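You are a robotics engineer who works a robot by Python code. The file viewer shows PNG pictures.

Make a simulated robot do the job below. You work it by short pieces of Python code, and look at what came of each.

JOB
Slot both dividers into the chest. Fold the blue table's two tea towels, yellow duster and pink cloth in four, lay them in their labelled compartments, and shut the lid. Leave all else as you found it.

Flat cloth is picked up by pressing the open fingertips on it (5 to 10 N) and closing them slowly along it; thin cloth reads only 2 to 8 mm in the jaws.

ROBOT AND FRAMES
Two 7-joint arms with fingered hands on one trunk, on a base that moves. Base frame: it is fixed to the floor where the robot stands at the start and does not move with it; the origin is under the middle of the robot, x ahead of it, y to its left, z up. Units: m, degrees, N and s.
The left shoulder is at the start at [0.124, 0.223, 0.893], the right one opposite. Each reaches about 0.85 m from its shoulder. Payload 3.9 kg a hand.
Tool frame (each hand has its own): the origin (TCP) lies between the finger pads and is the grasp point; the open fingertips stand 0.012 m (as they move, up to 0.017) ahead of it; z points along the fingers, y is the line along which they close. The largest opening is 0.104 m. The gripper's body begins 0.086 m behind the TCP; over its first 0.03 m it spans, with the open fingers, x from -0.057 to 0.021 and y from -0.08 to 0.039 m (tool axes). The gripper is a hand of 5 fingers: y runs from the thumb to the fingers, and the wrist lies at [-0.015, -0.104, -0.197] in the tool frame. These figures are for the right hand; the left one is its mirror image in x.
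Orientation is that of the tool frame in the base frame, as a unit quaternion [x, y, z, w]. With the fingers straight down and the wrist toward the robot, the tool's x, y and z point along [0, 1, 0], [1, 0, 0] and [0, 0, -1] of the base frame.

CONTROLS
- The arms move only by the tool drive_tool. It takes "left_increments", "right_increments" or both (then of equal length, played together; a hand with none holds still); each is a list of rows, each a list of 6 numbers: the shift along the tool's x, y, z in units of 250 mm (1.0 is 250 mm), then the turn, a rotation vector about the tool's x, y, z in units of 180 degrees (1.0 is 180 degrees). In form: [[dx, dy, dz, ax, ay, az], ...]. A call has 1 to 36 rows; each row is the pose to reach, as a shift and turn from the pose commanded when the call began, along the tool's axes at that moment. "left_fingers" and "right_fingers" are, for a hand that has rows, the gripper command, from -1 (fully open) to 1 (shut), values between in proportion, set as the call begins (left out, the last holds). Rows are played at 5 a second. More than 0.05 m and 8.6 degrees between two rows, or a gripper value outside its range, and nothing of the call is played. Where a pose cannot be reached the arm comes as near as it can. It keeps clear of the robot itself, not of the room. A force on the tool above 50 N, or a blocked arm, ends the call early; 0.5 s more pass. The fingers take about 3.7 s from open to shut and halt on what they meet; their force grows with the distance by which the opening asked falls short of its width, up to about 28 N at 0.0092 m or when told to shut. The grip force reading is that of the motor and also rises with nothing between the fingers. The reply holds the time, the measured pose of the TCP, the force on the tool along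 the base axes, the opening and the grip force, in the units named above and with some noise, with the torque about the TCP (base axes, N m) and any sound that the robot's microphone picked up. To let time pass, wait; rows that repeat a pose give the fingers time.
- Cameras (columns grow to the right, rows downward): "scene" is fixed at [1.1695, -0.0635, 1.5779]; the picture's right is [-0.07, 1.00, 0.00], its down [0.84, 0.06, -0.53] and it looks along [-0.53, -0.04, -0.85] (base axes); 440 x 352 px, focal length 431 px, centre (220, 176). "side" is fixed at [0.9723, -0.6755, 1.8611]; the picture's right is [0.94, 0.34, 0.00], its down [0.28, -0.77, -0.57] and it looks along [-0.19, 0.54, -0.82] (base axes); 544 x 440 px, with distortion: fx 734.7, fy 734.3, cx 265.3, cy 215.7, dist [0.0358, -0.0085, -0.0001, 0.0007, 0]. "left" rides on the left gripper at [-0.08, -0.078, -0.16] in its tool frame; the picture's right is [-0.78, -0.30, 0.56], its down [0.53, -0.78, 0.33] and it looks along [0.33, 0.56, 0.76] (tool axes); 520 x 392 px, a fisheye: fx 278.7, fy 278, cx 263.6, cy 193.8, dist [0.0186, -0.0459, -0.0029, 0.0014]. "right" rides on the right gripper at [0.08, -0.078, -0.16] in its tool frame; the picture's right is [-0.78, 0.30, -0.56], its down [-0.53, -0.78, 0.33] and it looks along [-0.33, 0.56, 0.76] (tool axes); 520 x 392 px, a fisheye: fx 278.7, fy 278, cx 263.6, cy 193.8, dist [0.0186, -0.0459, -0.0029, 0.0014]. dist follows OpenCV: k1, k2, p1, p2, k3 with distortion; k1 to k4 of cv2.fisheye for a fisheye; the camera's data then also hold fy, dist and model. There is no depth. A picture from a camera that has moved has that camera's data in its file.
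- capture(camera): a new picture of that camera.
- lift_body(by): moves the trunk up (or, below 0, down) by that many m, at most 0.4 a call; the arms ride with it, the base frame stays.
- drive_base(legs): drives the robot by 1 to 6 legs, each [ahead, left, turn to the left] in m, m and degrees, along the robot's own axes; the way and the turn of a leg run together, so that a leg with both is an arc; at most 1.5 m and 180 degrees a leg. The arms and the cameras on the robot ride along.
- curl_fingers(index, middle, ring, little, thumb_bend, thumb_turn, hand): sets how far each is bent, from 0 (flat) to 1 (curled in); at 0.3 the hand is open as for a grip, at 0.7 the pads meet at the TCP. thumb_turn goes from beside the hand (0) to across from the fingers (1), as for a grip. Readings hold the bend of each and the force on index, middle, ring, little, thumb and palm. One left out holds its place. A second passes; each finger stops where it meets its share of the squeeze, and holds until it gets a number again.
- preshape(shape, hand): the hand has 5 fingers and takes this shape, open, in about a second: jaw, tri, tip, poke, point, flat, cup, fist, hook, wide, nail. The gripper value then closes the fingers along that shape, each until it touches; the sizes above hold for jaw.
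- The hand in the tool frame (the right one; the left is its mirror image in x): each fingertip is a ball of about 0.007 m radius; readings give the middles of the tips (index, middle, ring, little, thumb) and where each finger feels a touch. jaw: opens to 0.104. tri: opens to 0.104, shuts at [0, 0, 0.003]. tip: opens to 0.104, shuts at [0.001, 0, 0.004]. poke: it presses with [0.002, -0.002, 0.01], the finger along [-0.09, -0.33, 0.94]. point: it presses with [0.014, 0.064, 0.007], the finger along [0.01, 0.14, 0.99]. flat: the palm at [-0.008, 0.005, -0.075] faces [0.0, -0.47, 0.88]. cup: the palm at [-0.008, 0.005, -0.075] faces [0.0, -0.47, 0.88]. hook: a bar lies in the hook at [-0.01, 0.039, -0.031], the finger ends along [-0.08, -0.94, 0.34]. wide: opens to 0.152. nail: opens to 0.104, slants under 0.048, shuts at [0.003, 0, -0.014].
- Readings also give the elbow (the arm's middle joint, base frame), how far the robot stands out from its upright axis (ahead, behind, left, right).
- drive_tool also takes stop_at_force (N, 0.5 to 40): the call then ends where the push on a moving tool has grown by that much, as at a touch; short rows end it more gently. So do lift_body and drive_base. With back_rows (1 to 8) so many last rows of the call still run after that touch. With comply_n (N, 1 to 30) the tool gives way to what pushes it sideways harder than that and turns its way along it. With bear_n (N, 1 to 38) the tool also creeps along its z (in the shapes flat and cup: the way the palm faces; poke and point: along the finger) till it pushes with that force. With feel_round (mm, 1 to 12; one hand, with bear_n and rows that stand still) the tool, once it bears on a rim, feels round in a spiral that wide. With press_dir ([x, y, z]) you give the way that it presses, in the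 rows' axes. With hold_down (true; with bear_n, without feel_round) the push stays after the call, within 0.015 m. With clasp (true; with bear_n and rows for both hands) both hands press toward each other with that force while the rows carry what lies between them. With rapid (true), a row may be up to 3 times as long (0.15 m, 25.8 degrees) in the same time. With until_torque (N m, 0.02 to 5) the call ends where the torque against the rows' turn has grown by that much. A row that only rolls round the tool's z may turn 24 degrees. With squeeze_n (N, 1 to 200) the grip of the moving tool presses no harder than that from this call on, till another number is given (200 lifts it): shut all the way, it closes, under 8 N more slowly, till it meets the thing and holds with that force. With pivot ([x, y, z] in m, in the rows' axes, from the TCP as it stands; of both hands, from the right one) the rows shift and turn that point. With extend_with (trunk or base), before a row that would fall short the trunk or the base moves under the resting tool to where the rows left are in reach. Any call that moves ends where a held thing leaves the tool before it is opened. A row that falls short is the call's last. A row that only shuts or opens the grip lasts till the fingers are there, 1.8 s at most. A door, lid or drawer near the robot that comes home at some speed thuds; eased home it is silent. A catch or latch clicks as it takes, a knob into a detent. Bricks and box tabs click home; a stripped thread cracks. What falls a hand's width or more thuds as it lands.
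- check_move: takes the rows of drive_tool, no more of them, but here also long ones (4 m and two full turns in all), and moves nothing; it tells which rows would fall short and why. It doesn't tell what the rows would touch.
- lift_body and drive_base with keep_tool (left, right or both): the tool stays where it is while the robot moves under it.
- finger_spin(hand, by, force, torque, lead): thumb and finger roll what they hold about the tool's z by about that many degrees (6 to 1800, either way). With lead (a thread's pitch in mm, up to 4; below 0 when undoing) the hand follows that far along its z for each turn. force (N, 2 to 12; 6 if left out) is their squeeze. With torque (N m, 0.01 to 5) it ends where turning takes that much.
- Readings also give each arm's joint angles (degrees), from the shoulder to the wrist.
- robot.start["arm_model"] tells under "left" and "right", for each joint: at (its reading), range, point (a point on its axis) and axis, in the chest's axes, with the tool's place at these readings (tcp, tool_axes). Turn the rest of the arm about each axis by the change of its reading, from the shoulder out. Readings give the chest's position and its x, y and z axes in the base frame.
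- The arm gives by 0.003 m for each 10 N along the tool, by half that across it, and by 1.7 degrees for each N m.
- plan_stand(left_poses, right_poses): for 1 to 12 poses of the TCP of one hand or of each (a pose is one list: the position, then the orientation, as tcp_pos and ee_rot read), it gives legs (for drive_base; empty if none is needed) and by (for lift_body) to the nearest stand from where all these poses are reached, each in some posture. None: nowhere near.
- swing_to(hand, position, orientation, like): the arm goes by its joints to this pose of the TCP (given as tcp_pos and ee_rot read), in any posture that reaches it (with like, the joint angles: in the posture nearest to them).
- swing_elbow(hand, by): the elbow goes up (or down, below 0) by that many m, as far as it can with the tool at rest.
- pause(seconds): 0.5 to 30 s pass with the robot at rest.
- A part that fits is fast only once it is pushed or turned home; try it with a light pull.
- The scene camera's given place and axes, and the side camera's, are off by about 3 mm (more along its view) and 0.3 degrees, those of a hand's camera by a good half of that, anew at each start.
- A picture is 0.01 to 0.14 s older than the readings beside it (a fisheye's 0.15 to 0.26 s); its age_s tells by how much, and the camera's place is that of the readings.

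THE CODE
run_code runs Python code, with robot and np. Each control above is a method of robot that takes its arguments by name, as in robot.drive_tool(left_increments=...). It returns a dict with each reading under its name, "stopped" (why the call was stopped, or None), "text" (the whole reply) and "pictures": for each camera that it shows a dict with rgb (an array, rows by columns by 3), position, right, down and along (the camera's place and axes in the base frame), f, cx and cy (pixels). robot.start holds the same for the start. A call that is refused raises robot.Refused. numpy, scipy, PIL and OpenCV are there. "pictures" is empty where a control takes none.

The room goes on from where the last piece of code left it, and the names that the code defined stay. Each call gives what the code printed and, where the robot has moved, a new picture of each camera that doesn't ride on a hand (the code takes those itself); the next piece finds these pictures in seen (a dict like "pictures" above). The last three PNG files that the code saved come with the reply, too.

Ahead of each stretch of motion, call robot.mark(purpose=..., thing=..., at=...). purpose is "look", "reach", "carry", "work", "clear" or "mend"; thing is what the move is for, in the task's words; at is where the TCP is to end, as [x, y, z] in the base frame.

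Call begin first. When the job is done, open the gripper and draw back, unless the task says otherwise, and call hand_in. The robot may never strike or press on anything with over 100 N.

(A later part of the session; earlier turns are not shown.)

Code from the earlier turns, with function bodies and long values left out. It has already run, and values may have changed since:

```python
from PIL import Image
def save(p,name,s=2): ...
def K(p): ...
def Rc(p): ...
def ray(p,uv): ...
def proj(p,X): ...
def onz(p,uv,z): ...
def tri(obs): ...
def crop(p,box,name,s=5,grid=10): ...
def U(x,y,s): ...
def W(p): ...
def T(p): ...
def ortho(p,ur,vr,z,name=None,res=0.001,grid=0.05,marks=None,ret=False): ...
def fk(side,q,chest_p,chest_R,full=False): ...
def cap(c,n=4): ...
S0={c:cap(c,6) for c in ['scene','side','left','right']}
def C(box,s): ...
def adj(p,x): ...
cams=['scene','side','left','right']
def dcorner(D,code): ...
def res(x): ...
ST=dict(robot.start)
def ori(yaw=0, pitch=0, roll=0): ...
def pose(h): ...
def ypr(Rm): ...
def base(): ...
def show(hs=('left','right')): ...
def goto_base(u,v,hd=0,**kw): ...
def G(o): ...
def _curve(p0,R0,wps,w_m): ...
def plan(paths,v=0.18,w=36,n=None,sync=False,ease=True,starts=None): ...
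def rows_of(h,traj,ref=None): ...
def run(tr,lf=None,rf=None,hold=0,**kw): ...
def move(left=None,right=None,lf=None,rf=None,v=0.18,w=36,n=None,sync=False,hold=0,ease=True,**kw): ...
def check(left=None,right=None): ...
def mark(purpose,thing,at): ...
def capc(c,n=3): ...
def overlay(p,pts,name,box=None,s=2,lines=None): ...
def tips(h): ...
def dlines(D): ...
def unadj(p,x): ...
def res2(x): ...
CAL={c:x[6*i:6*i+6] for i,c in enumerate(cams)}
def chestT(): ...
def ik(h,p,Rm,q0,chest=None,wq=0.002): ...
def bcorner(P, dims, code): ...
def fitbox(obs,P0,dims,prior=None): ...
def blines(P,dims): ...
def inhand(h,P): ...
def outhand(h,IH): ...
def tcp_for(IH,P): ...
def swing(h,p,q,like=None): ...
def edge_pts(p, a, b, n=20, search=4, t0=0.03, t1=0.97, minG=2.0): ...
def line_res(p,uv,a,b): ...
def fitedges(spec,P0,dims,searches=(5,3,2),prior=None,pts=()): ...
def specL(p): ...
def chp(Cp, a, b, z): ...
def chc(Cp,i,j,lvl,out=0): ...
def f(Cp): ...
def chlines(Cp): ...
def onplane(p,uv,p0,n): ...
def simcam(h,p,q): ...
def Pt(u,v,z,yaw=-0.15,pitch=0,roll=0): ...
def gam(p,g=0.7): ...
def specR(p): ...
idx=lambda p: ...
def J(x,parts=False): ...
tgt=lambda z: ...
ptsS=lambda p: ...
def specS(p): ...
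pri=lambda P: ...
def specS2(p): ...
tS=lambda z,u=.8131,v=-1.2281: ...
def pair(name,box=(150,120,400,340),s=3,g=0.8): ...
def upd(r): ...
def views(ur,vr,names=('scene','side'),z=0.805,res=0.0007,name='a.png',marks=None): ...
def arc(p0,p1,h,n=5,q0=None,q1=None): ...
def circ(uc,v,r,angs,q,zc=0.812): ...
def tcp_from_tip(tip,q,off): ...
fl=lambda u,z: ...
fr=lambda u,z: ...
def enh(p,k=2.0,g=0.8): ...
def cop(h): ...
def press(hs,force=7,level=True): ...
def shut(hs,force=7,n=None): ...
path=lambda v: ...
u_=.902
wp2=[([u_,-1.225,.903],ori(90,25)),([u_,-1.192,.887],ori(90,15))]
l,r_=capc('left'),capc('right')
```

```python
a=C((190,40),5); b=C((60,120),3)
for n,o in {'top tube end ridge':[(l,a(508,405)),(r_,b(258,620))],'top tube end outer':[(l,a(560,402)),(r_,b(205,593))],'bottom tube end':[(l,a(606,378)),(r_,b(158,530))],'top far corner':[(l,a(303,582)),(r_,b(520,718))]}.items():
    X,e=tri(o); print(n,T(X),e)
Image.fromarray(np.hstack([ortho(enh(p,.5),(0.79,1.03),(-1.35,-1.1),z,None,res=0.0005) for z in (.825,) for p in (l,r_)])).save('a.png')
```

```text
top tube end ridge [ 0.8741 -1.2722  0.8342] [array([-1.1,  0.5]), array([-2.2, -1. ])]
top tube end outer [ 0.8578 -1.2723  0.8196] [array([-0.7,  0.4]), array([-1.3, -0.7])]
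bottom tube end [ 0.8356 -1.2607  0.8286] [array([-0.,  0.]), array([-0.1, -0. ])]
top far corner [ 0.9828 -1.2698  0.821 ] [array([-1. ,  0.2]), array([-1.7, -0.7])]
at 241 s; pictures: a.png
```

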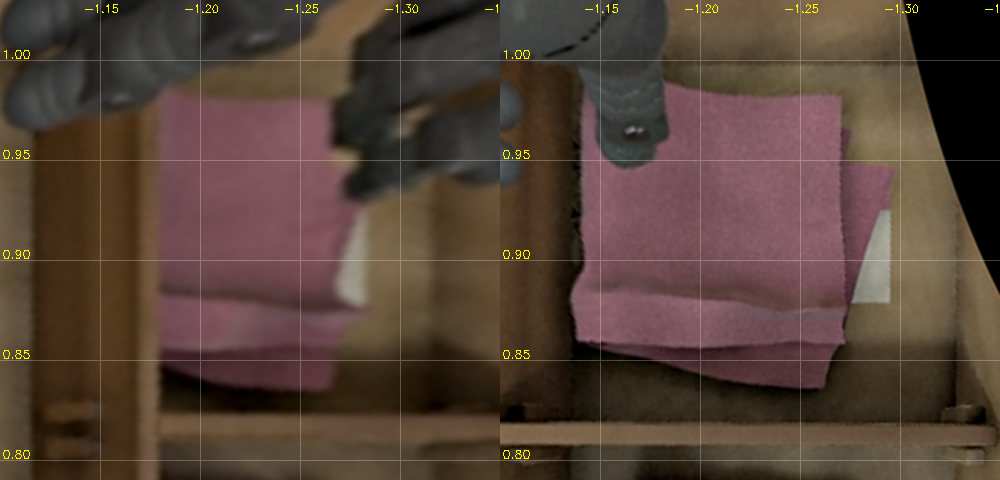

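```python
qn=ori(90,0,-10); print(qn)
for rl in (-10,10): print(rl,[(ori(90,0,rl)@np.array(t)).round(4) for t in ([.006,.007,.004],[-.011,.007,.004],[-.027,.008,0],[0,-.008,.003])])
```

```text
[[-0.9848  0.      0.1736]
 [ 0.      1.     -0.    ]
 [-0.1736  0.     -0.9848]]
-10 [array([-0.0052,  0.007 , -0.005 ]), array([ 0.0115,  0.007 , -0.002 ]), array([0.0266, 0.008 , 0.0047]), array([ 0.0005, -0.008 , -0.003 ])]
10 [array([-0.0066,  0.007 , -0.0029]), array([ 0.0101,  0.007 , -0.0058]), array([ 0.0266,  0.008 , -0.0047]), array([-0.0005, -0.008 , -0.003 ])]
at 241 s; pictures: none, as the robot has not moved
```

```python
mark('mend','pink cloth',[.866,-1.257,.8355])
move(right=[([.903,-1.245,.89],qn),([.903,-1.253,.8355],qn)],rf=G(0.0),v=0.08)
r=move(right=[([.864,-1.257,.836],qn)],v=0.03,stop_at_force=4); show(['right'])
l,r_=capc('left'),capc('right')
crop(enh(r_,.5),(60,60,400,392),'b.png',3)
```

```text
t 245.5 stopped: None | base [ 0.3828 -1.1427  0.    ] chest [ 0.3593 -1.1427  1.2117] [-0.326, 0.066]
  right [ 0.8643 -1.2571  0.8356] ypr [ 90.1   0.2 -10.3] F [-0.4 -0.3 -0.3] M [ 0.07 -0.06 -0.02] open 0.0 ff [0.1, 0.1, 0.0, 0.0, 0.1, 0.0] 
     q [70.2, 42.1, -91.6, 88.9, 99.4, -42.2, -57.9] elb [ 0.6391 -1.5694  1.12  ]
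at 248 s; pictures: scene, side, b.png
```

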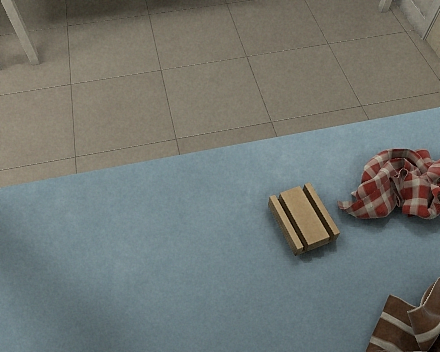

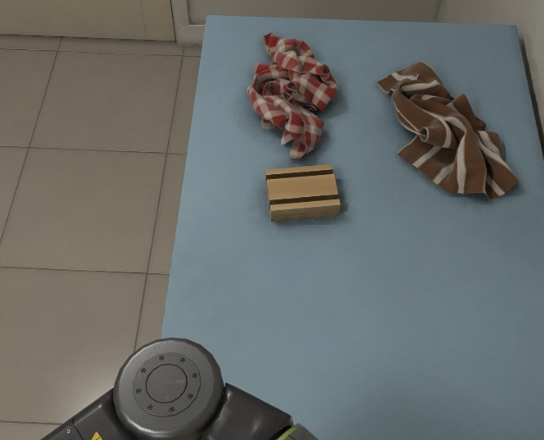

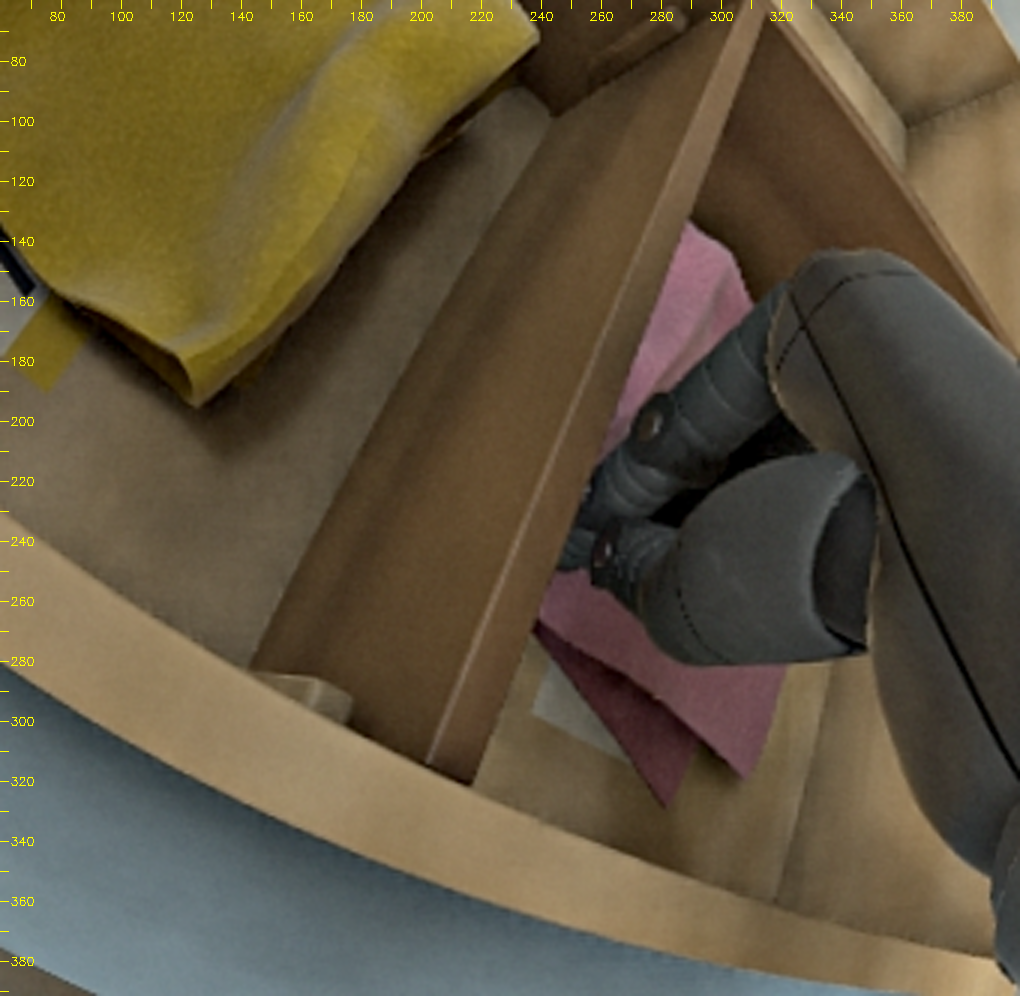

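```python
mark('clear','pink cloth',[.90,-1.22,.97])
move(right=[([.872,-1.255,.86],qn),([.90,-1.22,.97],ori(85,0))],rf=G(0.03),v=0.1)
l,r_=capc('left'),capc('right')
crop(enh(r_,.5),(60,120,400,392),'b.png',3)
Image.fromarray(np.hstack([ortho(enh(p,.5),(0.79,1.03),(-1.35,-1.1),z,None,res=0.0005) for z in (.82,) for p in (l,r_)])).save('a.png')
```

```text
at 251 s; pictures: scene, side, b.png, a.png
```

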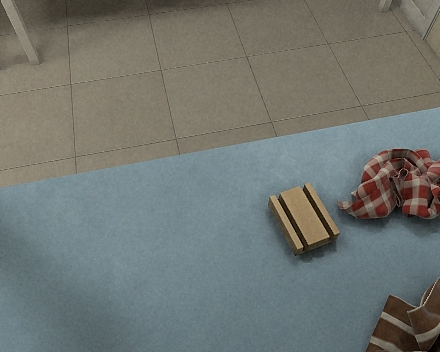

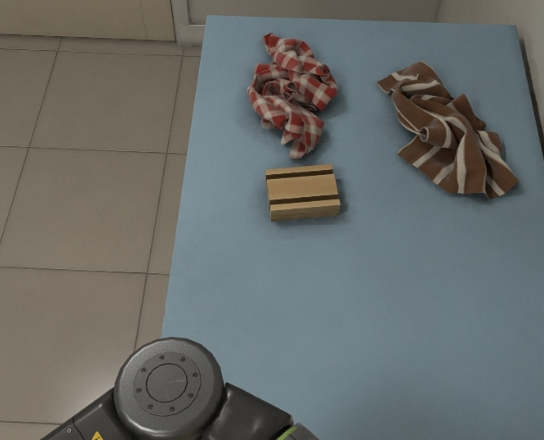

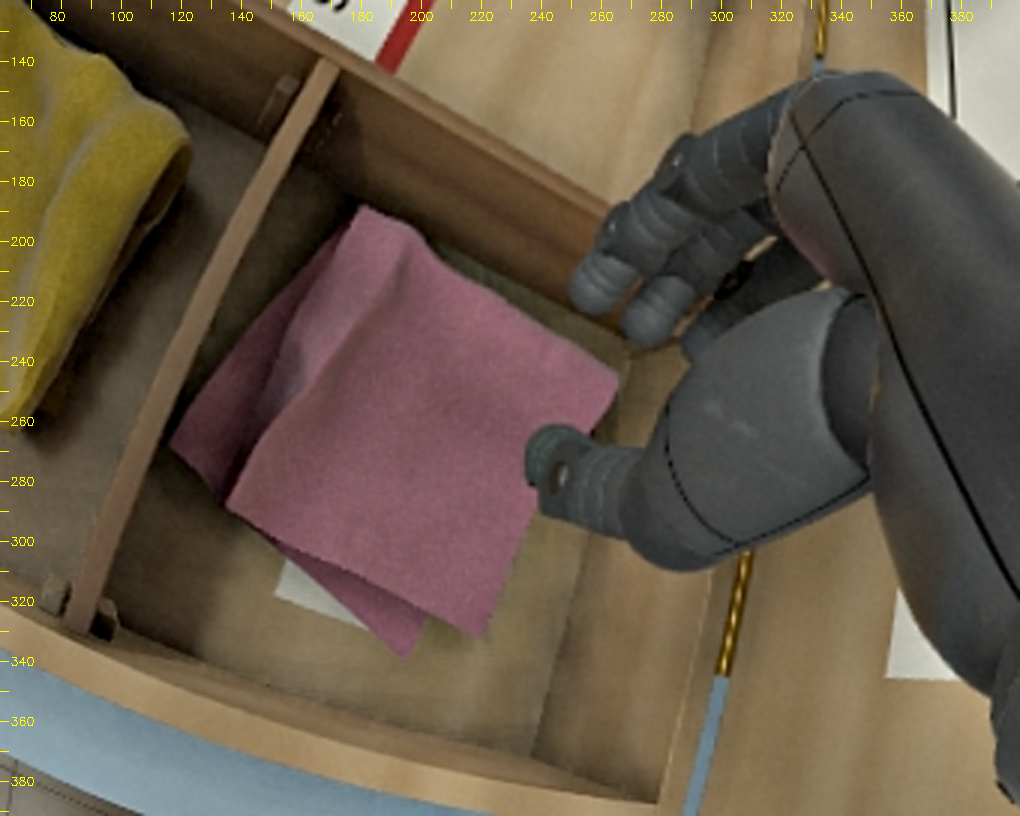

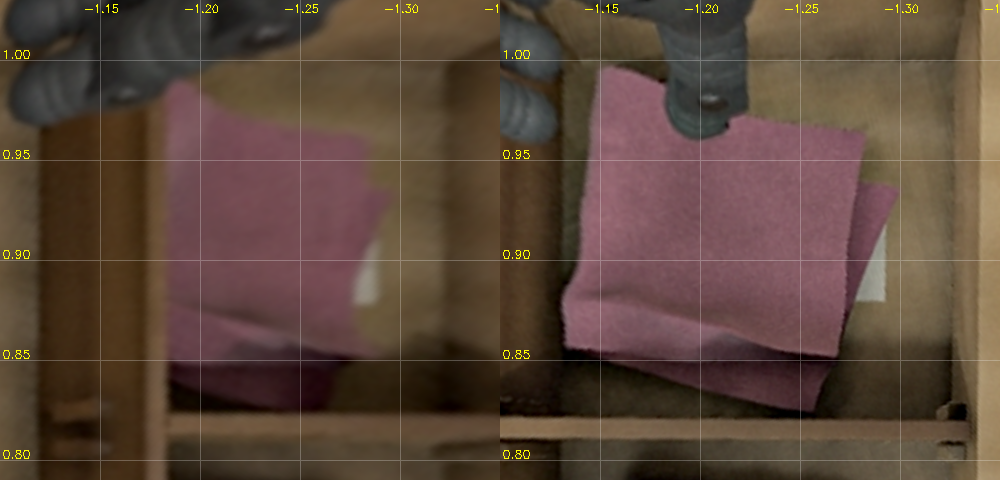

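```python
mark('reach','brown tea towel',[.955,-.035,.815])
move(left=[([.87,-.955,1.01],ori(-35,0))],right=[([.87,-1.24,1.01],ori(35,0))],w=40)
goto_base(0.37,-0.04); show()
B0={c:capc(c,4) for c in cams}
crop(enh(B0['left'],.4),(150,0,520,330),'a.png',3); crop(enh(B0['right'],.4),(0,0,370,330),'b.png',3)
Image.fromarray(np.hstack([ortho(gam(B0[c]),(0.86,1.2),(-0.2,0.26),0.812,None,res=0.0007) for c in ('left','right')])).save('c.png')
```

```text
t 259.4 stopped: None | base [ 0.3705 -0.0409 -0.5   ] chest [ 0.3471 -0.0359  1.2103] [-0.325, 0.067]
  left [0.8607 0.1443 1.0099] ypr [-36.   -0.1  -0.2] F [-0.1 -0.4  0.1] M [ 0.07 -0.01  0.05] open 0.0306 ff [0.0, 0.0, 0.0, 0.0, 0.1, 0.0] 
     q [97.3, 56.4, -98.3, 109.3, 79.2, -50.9, 22.0] elb [0.5858 0.4452 1.229 ]
  right [ 0.8566 -0.1409  1.0097] ypr [34.4  0.1 -0.1] F [-0.3  0.2  0. ] M [-0.02 -0.04 -0.01] open 0.0303 ff [0.1, 0.1, 0.0, 0.1, 0.0, 0.0] 
     q [97.0, 44.2, -98.0, 109.6, 70.8, -54.0, 38.2] elb [ 0.6298 -0.478   1.233 ]
at 259 s; pictures: scene, side, a.png, b.png, c.png
```

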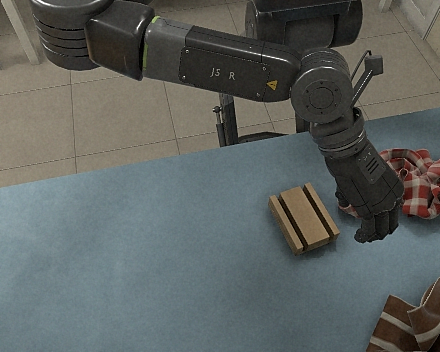

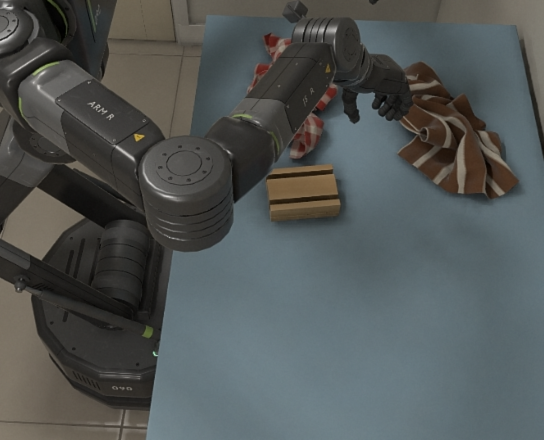

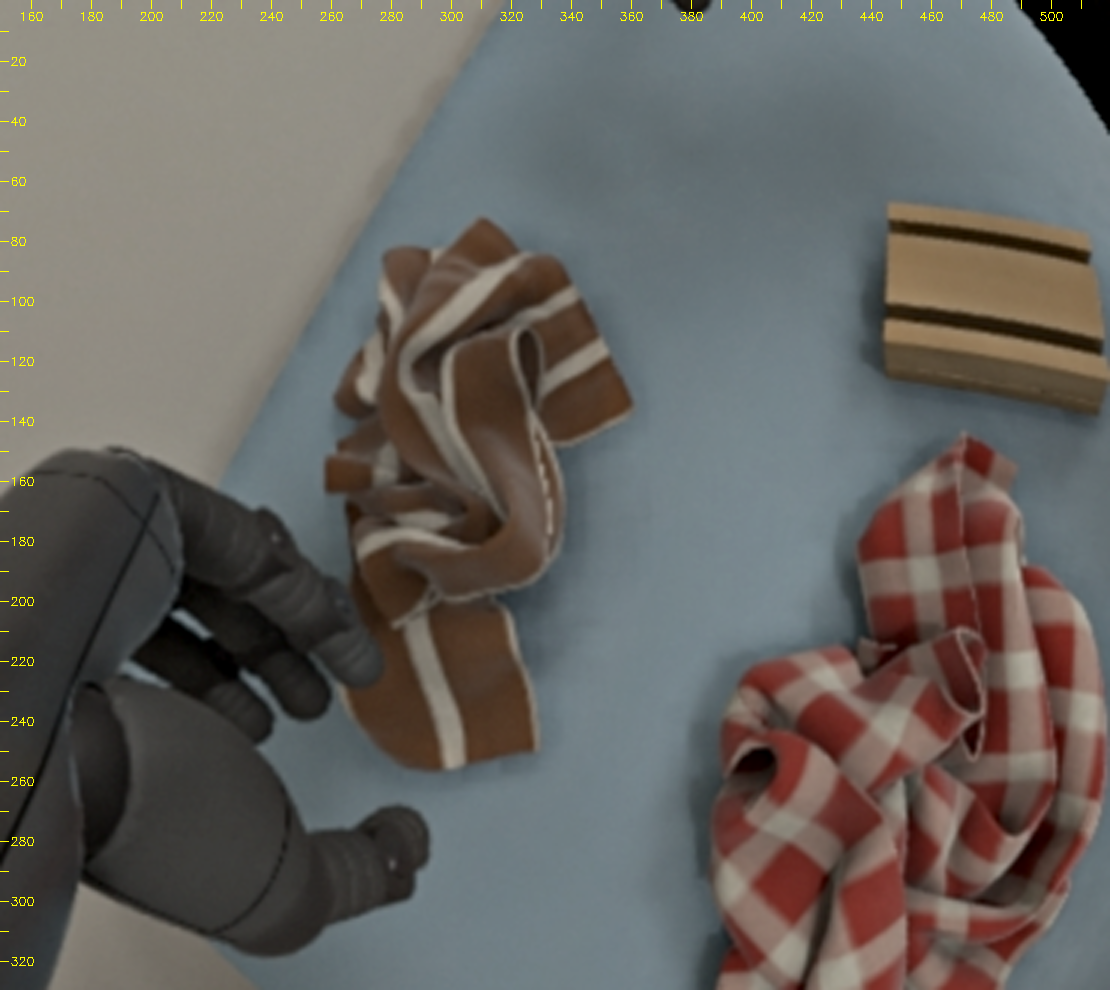

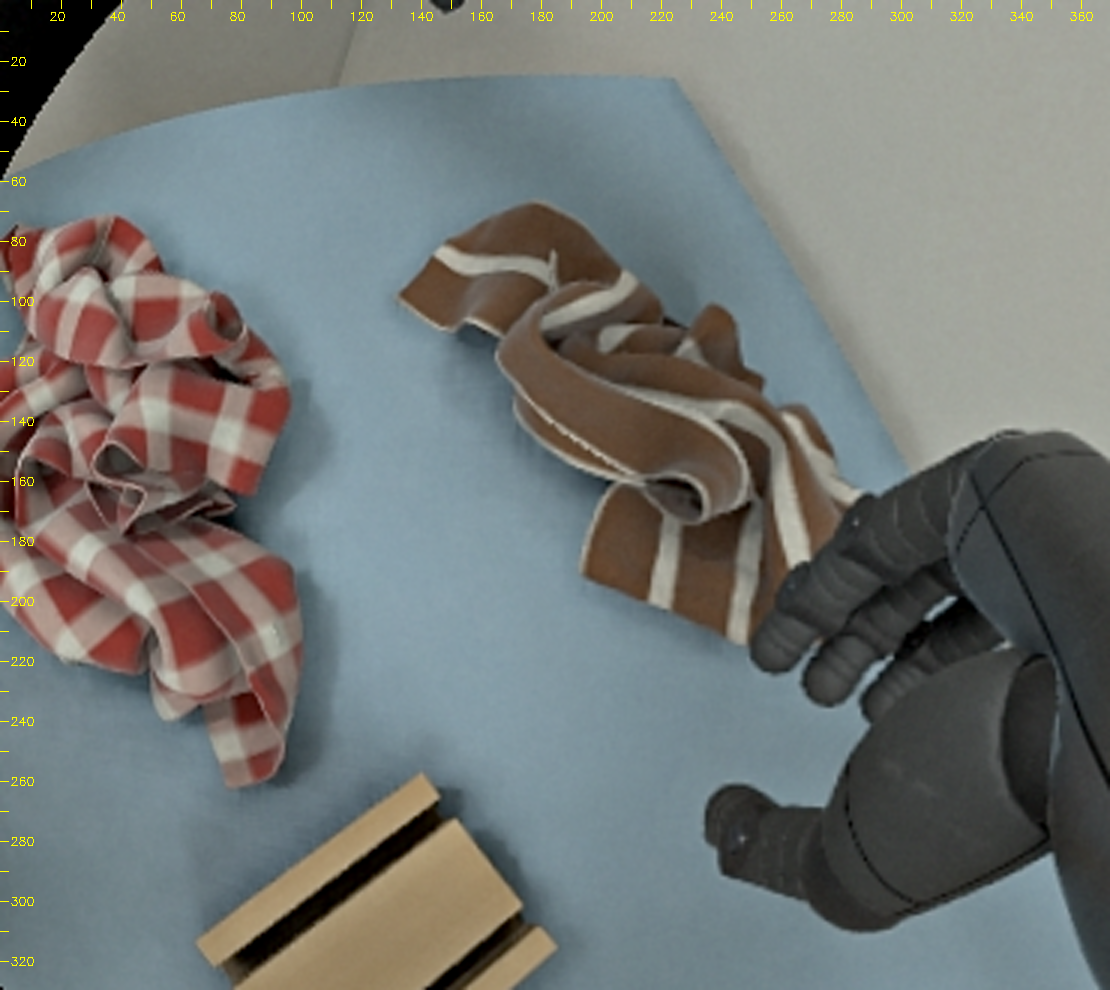

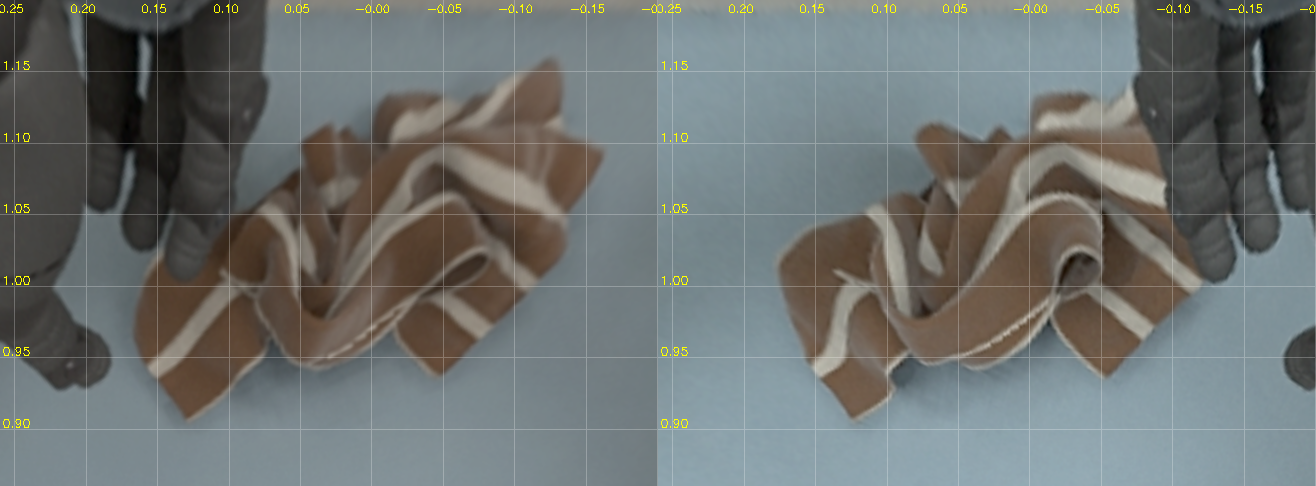

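```python
B0['left']=capc('left',8); B0['right']=capc('right',8)
crop(enh(B0['left'],.5,.7),(250,65,370,265),'a.png',6); crop(enh(B0['right'],.5,.7),(125,60,290,225),'b.png',6)
crop(enh(S0['side'],.5,.7),(370,55,525,205),'c.png',7)
```

```text
at 259 s; pictures: a.png, b.png, c.png
```

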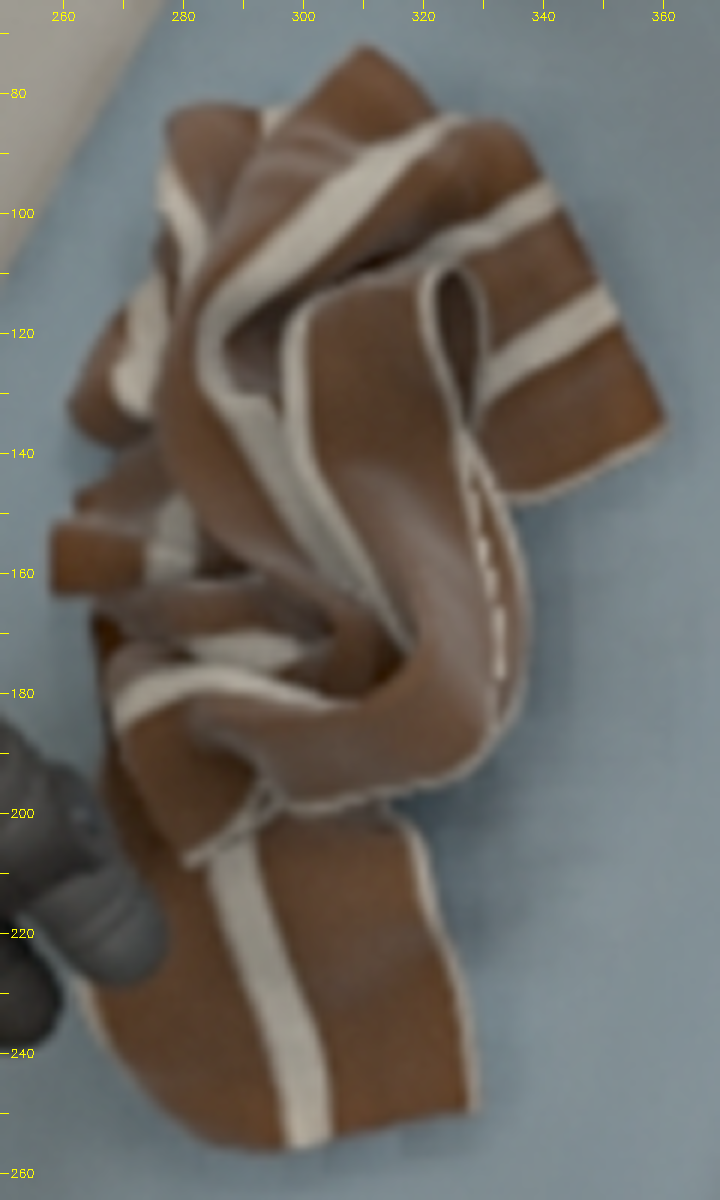

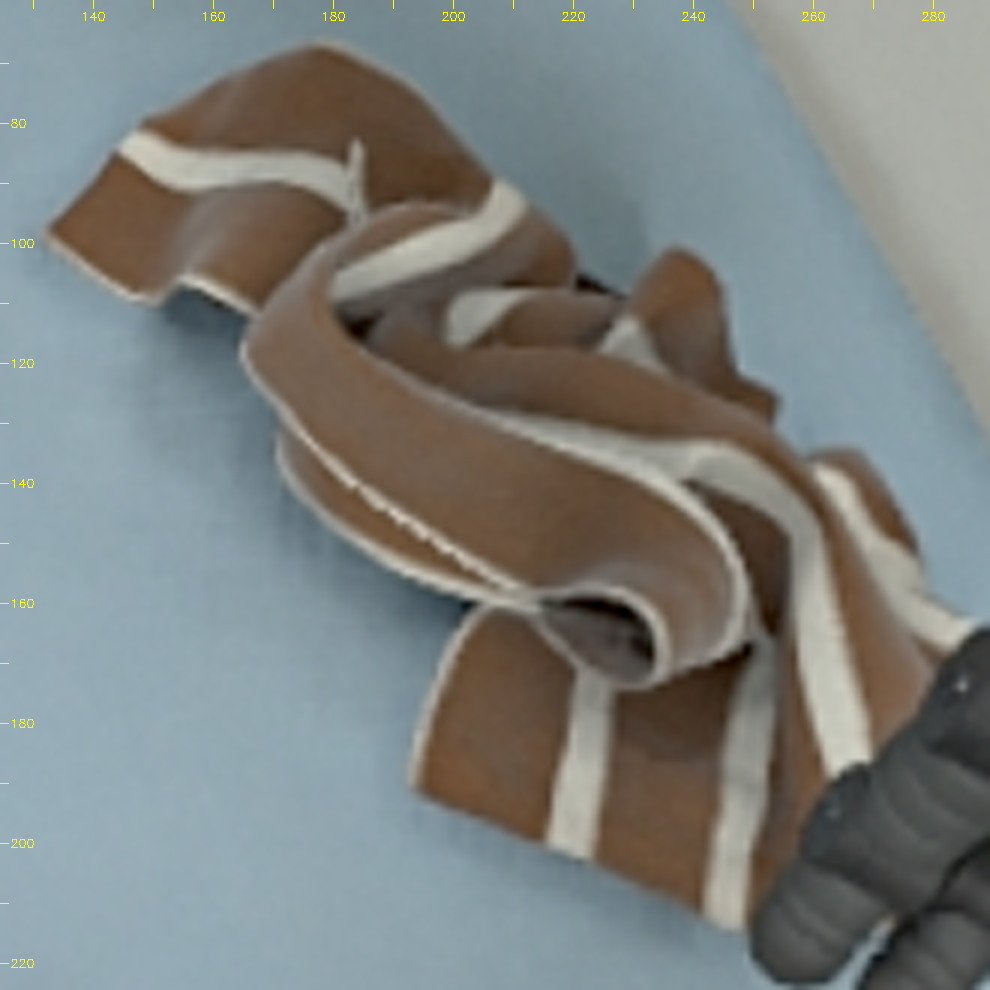

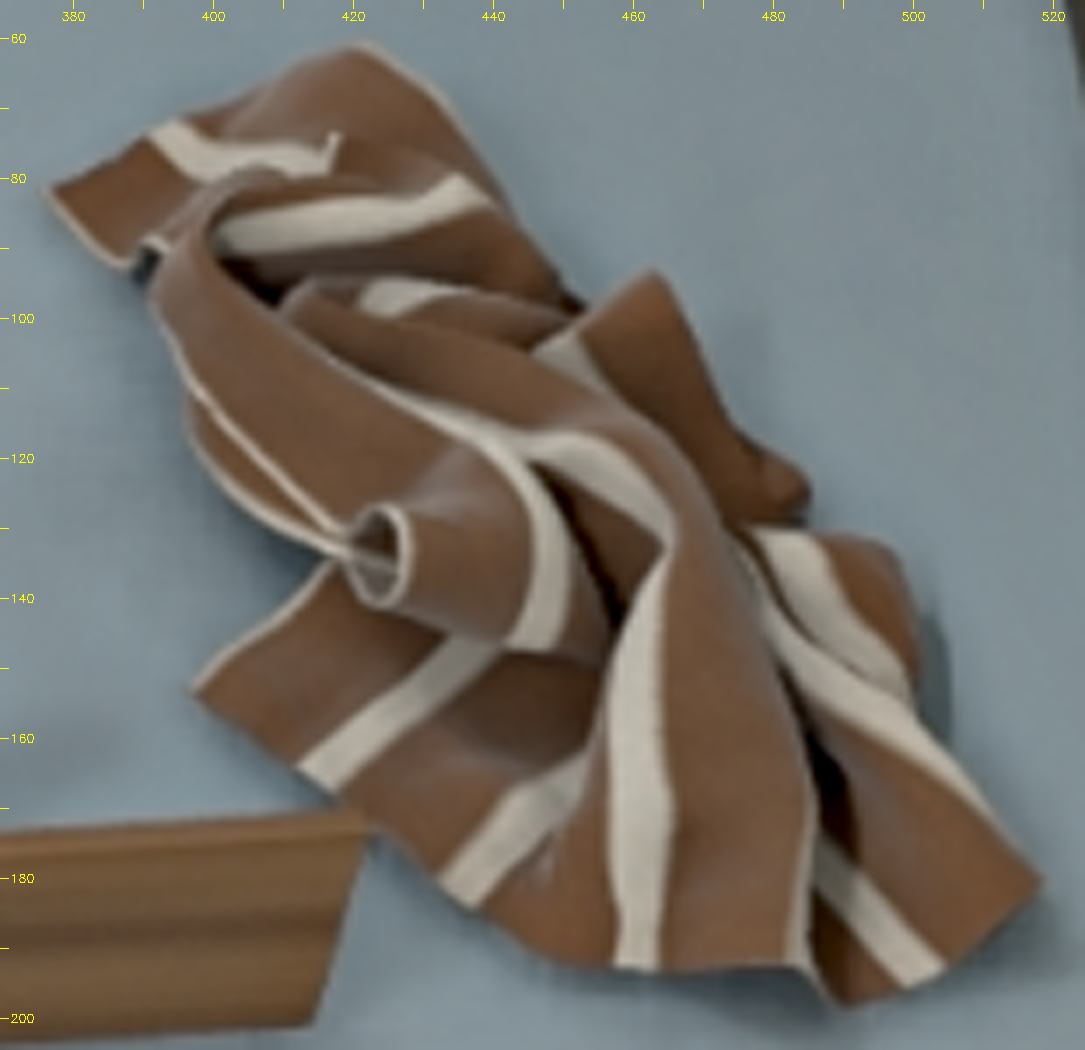

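```python
a=C((250,65),6); b=C((125,60),6); c=C((370,55),7); l,r_=B0['left'],B0['right']; sd0=adj(S0['side'],CAL['side'])
for n,o in {'D':[(l,a(185,865)),(r_,b(356,141)),(sd0,c(336,134))],'stripe1 end':[(l,a(116,720)),(r_,b(510,190)),(sd0,c(462,178))],'hem S':[(l,a(283,808)),(r_,b(345,225))],
'hem bend':[(l,a(450,775)),(r_,b(244,350)),(sd0,c(152,290))],'A':[(l,a(668,428)),(r_,b(410,790)),(sd0,c(190,688))],'A s1':[(l,a(612,305)),(r_,b(570,852)),(sd0,c(318,779))],'A hem':[(l,a(520,500)),(r_,b(475,612))],
'C':[(l,a(478,1108)),(r_,b(45,236)),(sd0,c(45,190))],'C s1':[(l,a(307,1148)),(r_,b(130,140)),(sd0,c(162,127))],'loop top':[(l,a(430,280)),(r_,b(655,620)),(sd0,c(402,520))]}.items():
    X,e=tri(o); print(n,T(X),e)
crop(enh(l,.5,.7),(255,160,325,225),'a.png',12); crop(enh(r_,.5,.7),(160,70,230,135),'b.png',12)
```

```text
D [0.9798 0.1076 0.8521] [array([1.2, 0. ]), array([-0.4,  0.5]), array([ 1.1, -0.9])]
stripe1 end [1.0112 0.0819 0.8607] [array([ 1.8, -0.7]), array([-1.2, -1. ]), array([ 1.6, -0.3])]
hem S [0.9692 0.086  0.846 ] [array([-0.5, -0.2]), array([-0.4,  0.2])]
hem bend [0.9322 0.0617 0.8372] [array([3.3, 0.3]), array([-0.4, -0.3]), array([ 2.4, -0.9])]
A [ 0.9388 -0.051   0.8034] [array([1.1, 0. ]), array([-0.4, -0.1]), array([ 1.1, -0.3])]
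A s1 [ 0.9693 -0.0826  0.8065] [array([ 0.4, -0.2]), array([-0.8,  0.3]), array([ 0.9, -0.4])]
A hem [ 0.9698 -0.0165  0.814 ] [array([-1.9, -1. ]), array([-2. ,  0.9])]
C [0.9072 0.1276 0.8057] [array([ 0.5, -0.3]), array([-0.9,  0. ]), array([ 0.9, -0.2])]
C s1 [0.9423 0.1549 0.8057] [array([ 0.9, -0.4]), array([-1.1,  0.1]), array([ 1.3, -0.5])]
loop top [ 0.9827 -0.0465  0.8669] [array([ 0.8, -0.3]), array([-0.7, -0.2]), array([ 0.9, -0.2])]
at 259 s; pictures: a.png, b.png
```

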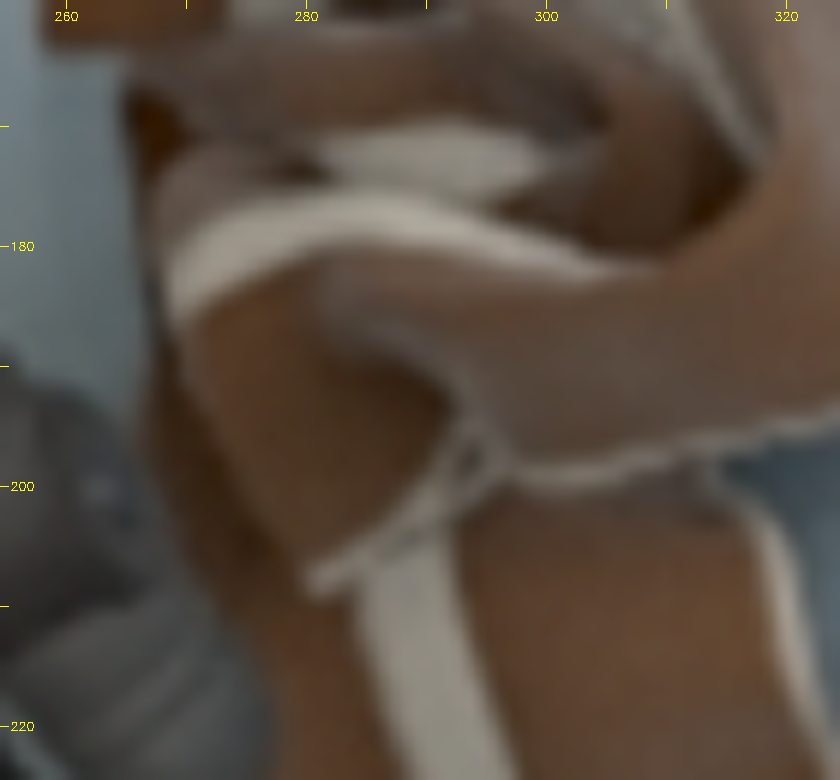

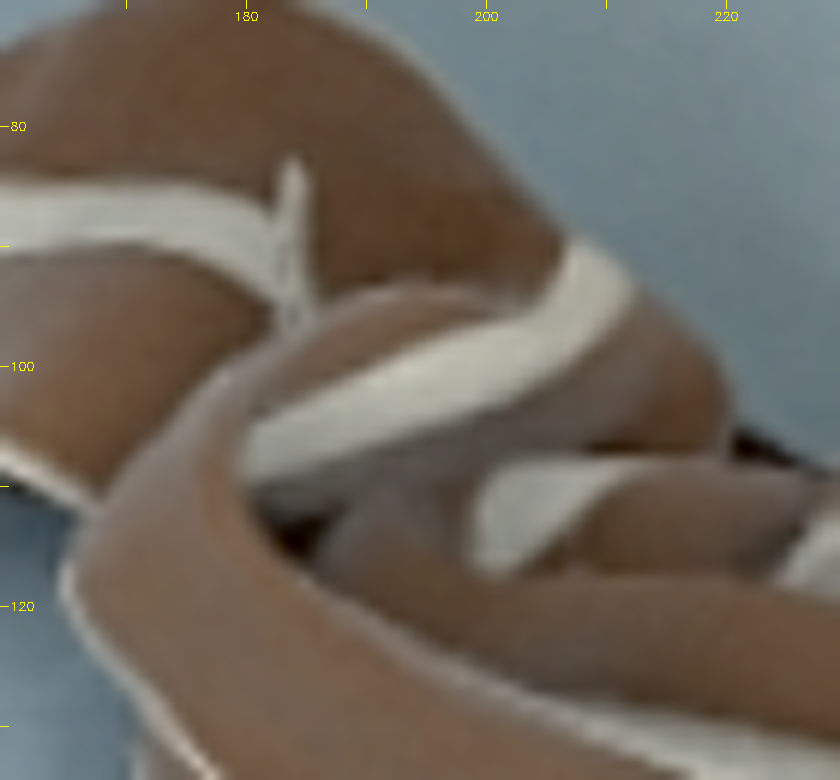

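```python
gC=np.array([.944,.133,.820]); qC=ori(38,-.4)
mark('reach','brown tea towel',gC)
check(left=[(gC+[0,0,.06],qC),(gC,qC)])
move(left=[(gC+[-.01,0,.075],ori(30,-.4)),(gC,qC)],lf=G(.035),w=40)
mark('work','brown tea towel',gC)
press(['left'],7); show(['left'])
crop(enh(capc('left'),.4),(150,120,400,340),'a.png',4)
```

```text
every row is in reach
left fingertips at the last pose, as now bent (base frame): [[0.882, 0.417, 0.817], [0.868, 0.426, 0.817], [0.855, 0.436, 0.82], [0.843, 0.446, 0.833], [0.851, 0.383, 0.817]]
  press left F 4.6 cop 0.0144 z 0.8124 pitch -0.4 -> -0.65
  press left F 7.3 cop -0.0202 z 0.8125 pitch -0.9 -> 0.89
t 265.6 stopped: None | base [ 0.3705 -0.0413 -0.5   ] chest [ 0.3463 -0.0394  1.2101] [-0.325, 0.067]
  left [0.9441 0.1312 0.8126] ypr [38.  -0.1  0. ] F [-1.2  0.9  7.3] M [-0.06  0.08 -0.03] open 0.0345 ff [0.0, 0.0, 0.0, 0.1, 0.0, 0.0] 
     q [75.5, 24.9, -102.6, 77.6, 41.2, -75.8, 106.8] elb [0.6811 0.3021 1.124 ]
at 266 s; pictures: scene, side, a.png
```

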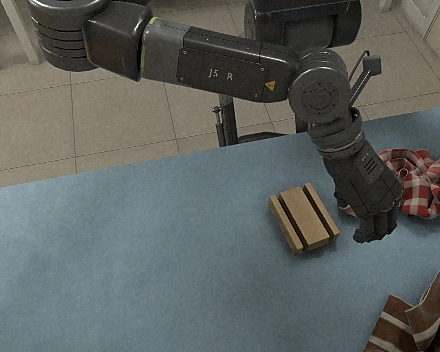

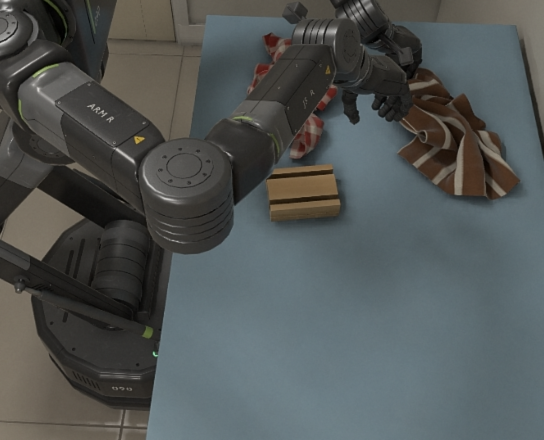

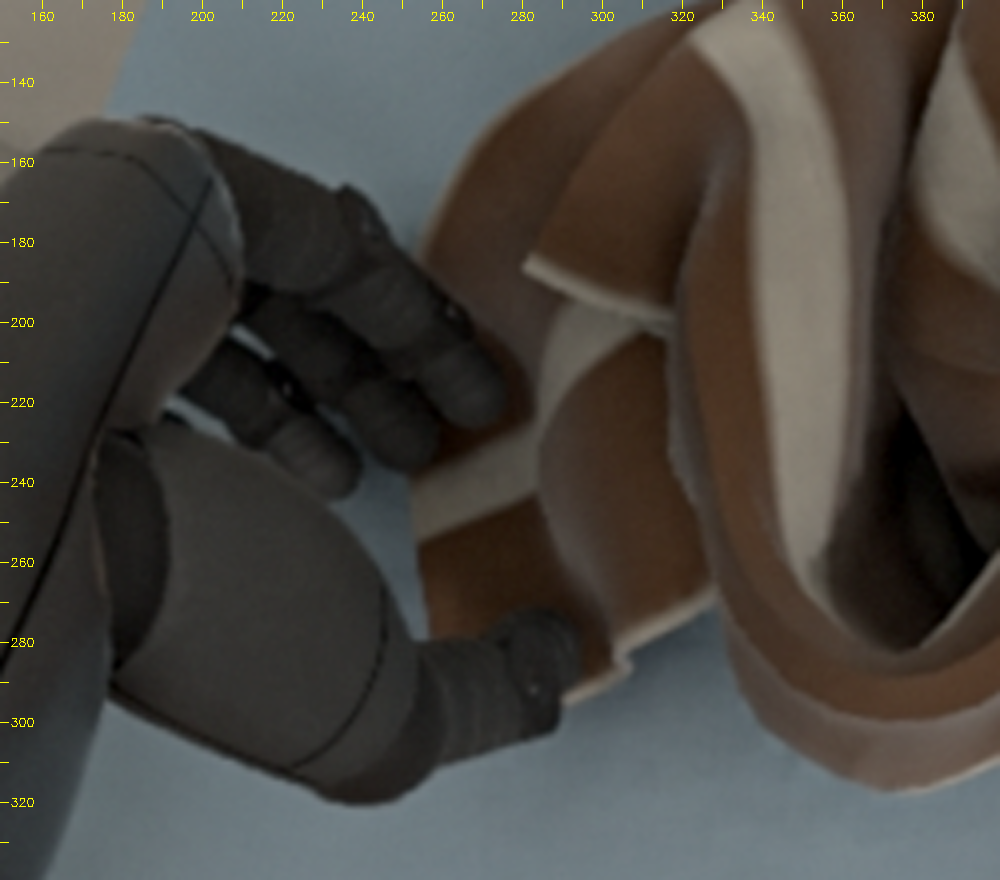

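```python
print(cop('left'))
r=upd(robot.drive_tool(left_increments=[[0,0,0,.3/180,0,0]]*6,left_fingers=1,bear_n=7)); show(['left']); print(ST['left_fingertips'])
crop(enh(capc('left'),.4),(150,120,400,340),'a.png',3)
p,q=pose('left')
gA=np.array([.974,-.0615,.820]); qA=ori(-45,-.3)
move(left=[(p+[-.003,.005,.035],ori(34,0)),([.94,.205,.875],ori(5,0))],right=[([.90,-.12,.97],ori(10,0)),([.945,-.085,.915],ori(-30,0))],rf=G(.035),v=0.09,sync=True); show()
l,r_=capc('left'),capc('right')
crop(enh(l,.4),(150,0,520,330),'b.png',3); crop(enh(r_,.4),(0,30,370,360),'c.png',3)
```

```text
(np.float64(-0.01368927002332448), np.float64(7.299874290259595))
t 267.3 stopped: None | base [ 0.3705 -0.0413 -0.5   ] chest [ 0.3466 -0.0396  1.2102] [-0.325, 0.067]
  left [0.9453 0.1309 0.8133] ypr [38.  -0.4 -0.1] F [ 1.  -0.1  9.9] M [0.08 0.03 0.01] open 0.0 ff [0.1, 0.0, 0.0, 0.0, 0.0, 0.0] 
     q [75.6, 24.9, -102.7, 77.6, 41.0, -75.8, 107.0] elb [0.6811 0.3021 1.124 ]
[[-0.0055, 0.0057, 0.0047], [0.0116, 0.004, 0.0052], [0.0266, 0.0, -0.0001], [0.0433, 0.0026, -0.0115], [0.0012, -0.0112, 0.0041]]
t 270.5 stopped: None | base [ 0.3705 -0.0413 -0.5   ] chest [ 0.3477 -0.0374  1.2109] [-0.325, 0.067]
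  left [0.939  0.2069 0.8699] ypr [ 5.2  0.6 -0.1] F [-0.2 -0.2 -0.1] M [ 0.01 -0.02  0.02] open 0.0 ff [0.0, 0.1, 0.1, 0.0, 0.0, 0.1] 
     q [83.2, 46.5, -104.1, 91.3, 47.4, -52.1, 70.3] elb [0.625 0.406 1.173]
  right [ 0.9449 -0.0841  0.9142] ypr [-30.2  -0.   -0.3] F [-0.5 -0.3  0.2] M [ 0.04 -0.04  0.04] open 0.0351 ff [0.0, 0.0, 0.0, 0.0, 0.1, 0.0] 
     q [84.7, 11.0, -98.7, 76.5, 49.2, -85.1, 101.4] elb [ 0.7058 -0.3078  1.172 ]
at 271 s; pictures: scene, side, a.png, b.png, c.png
```

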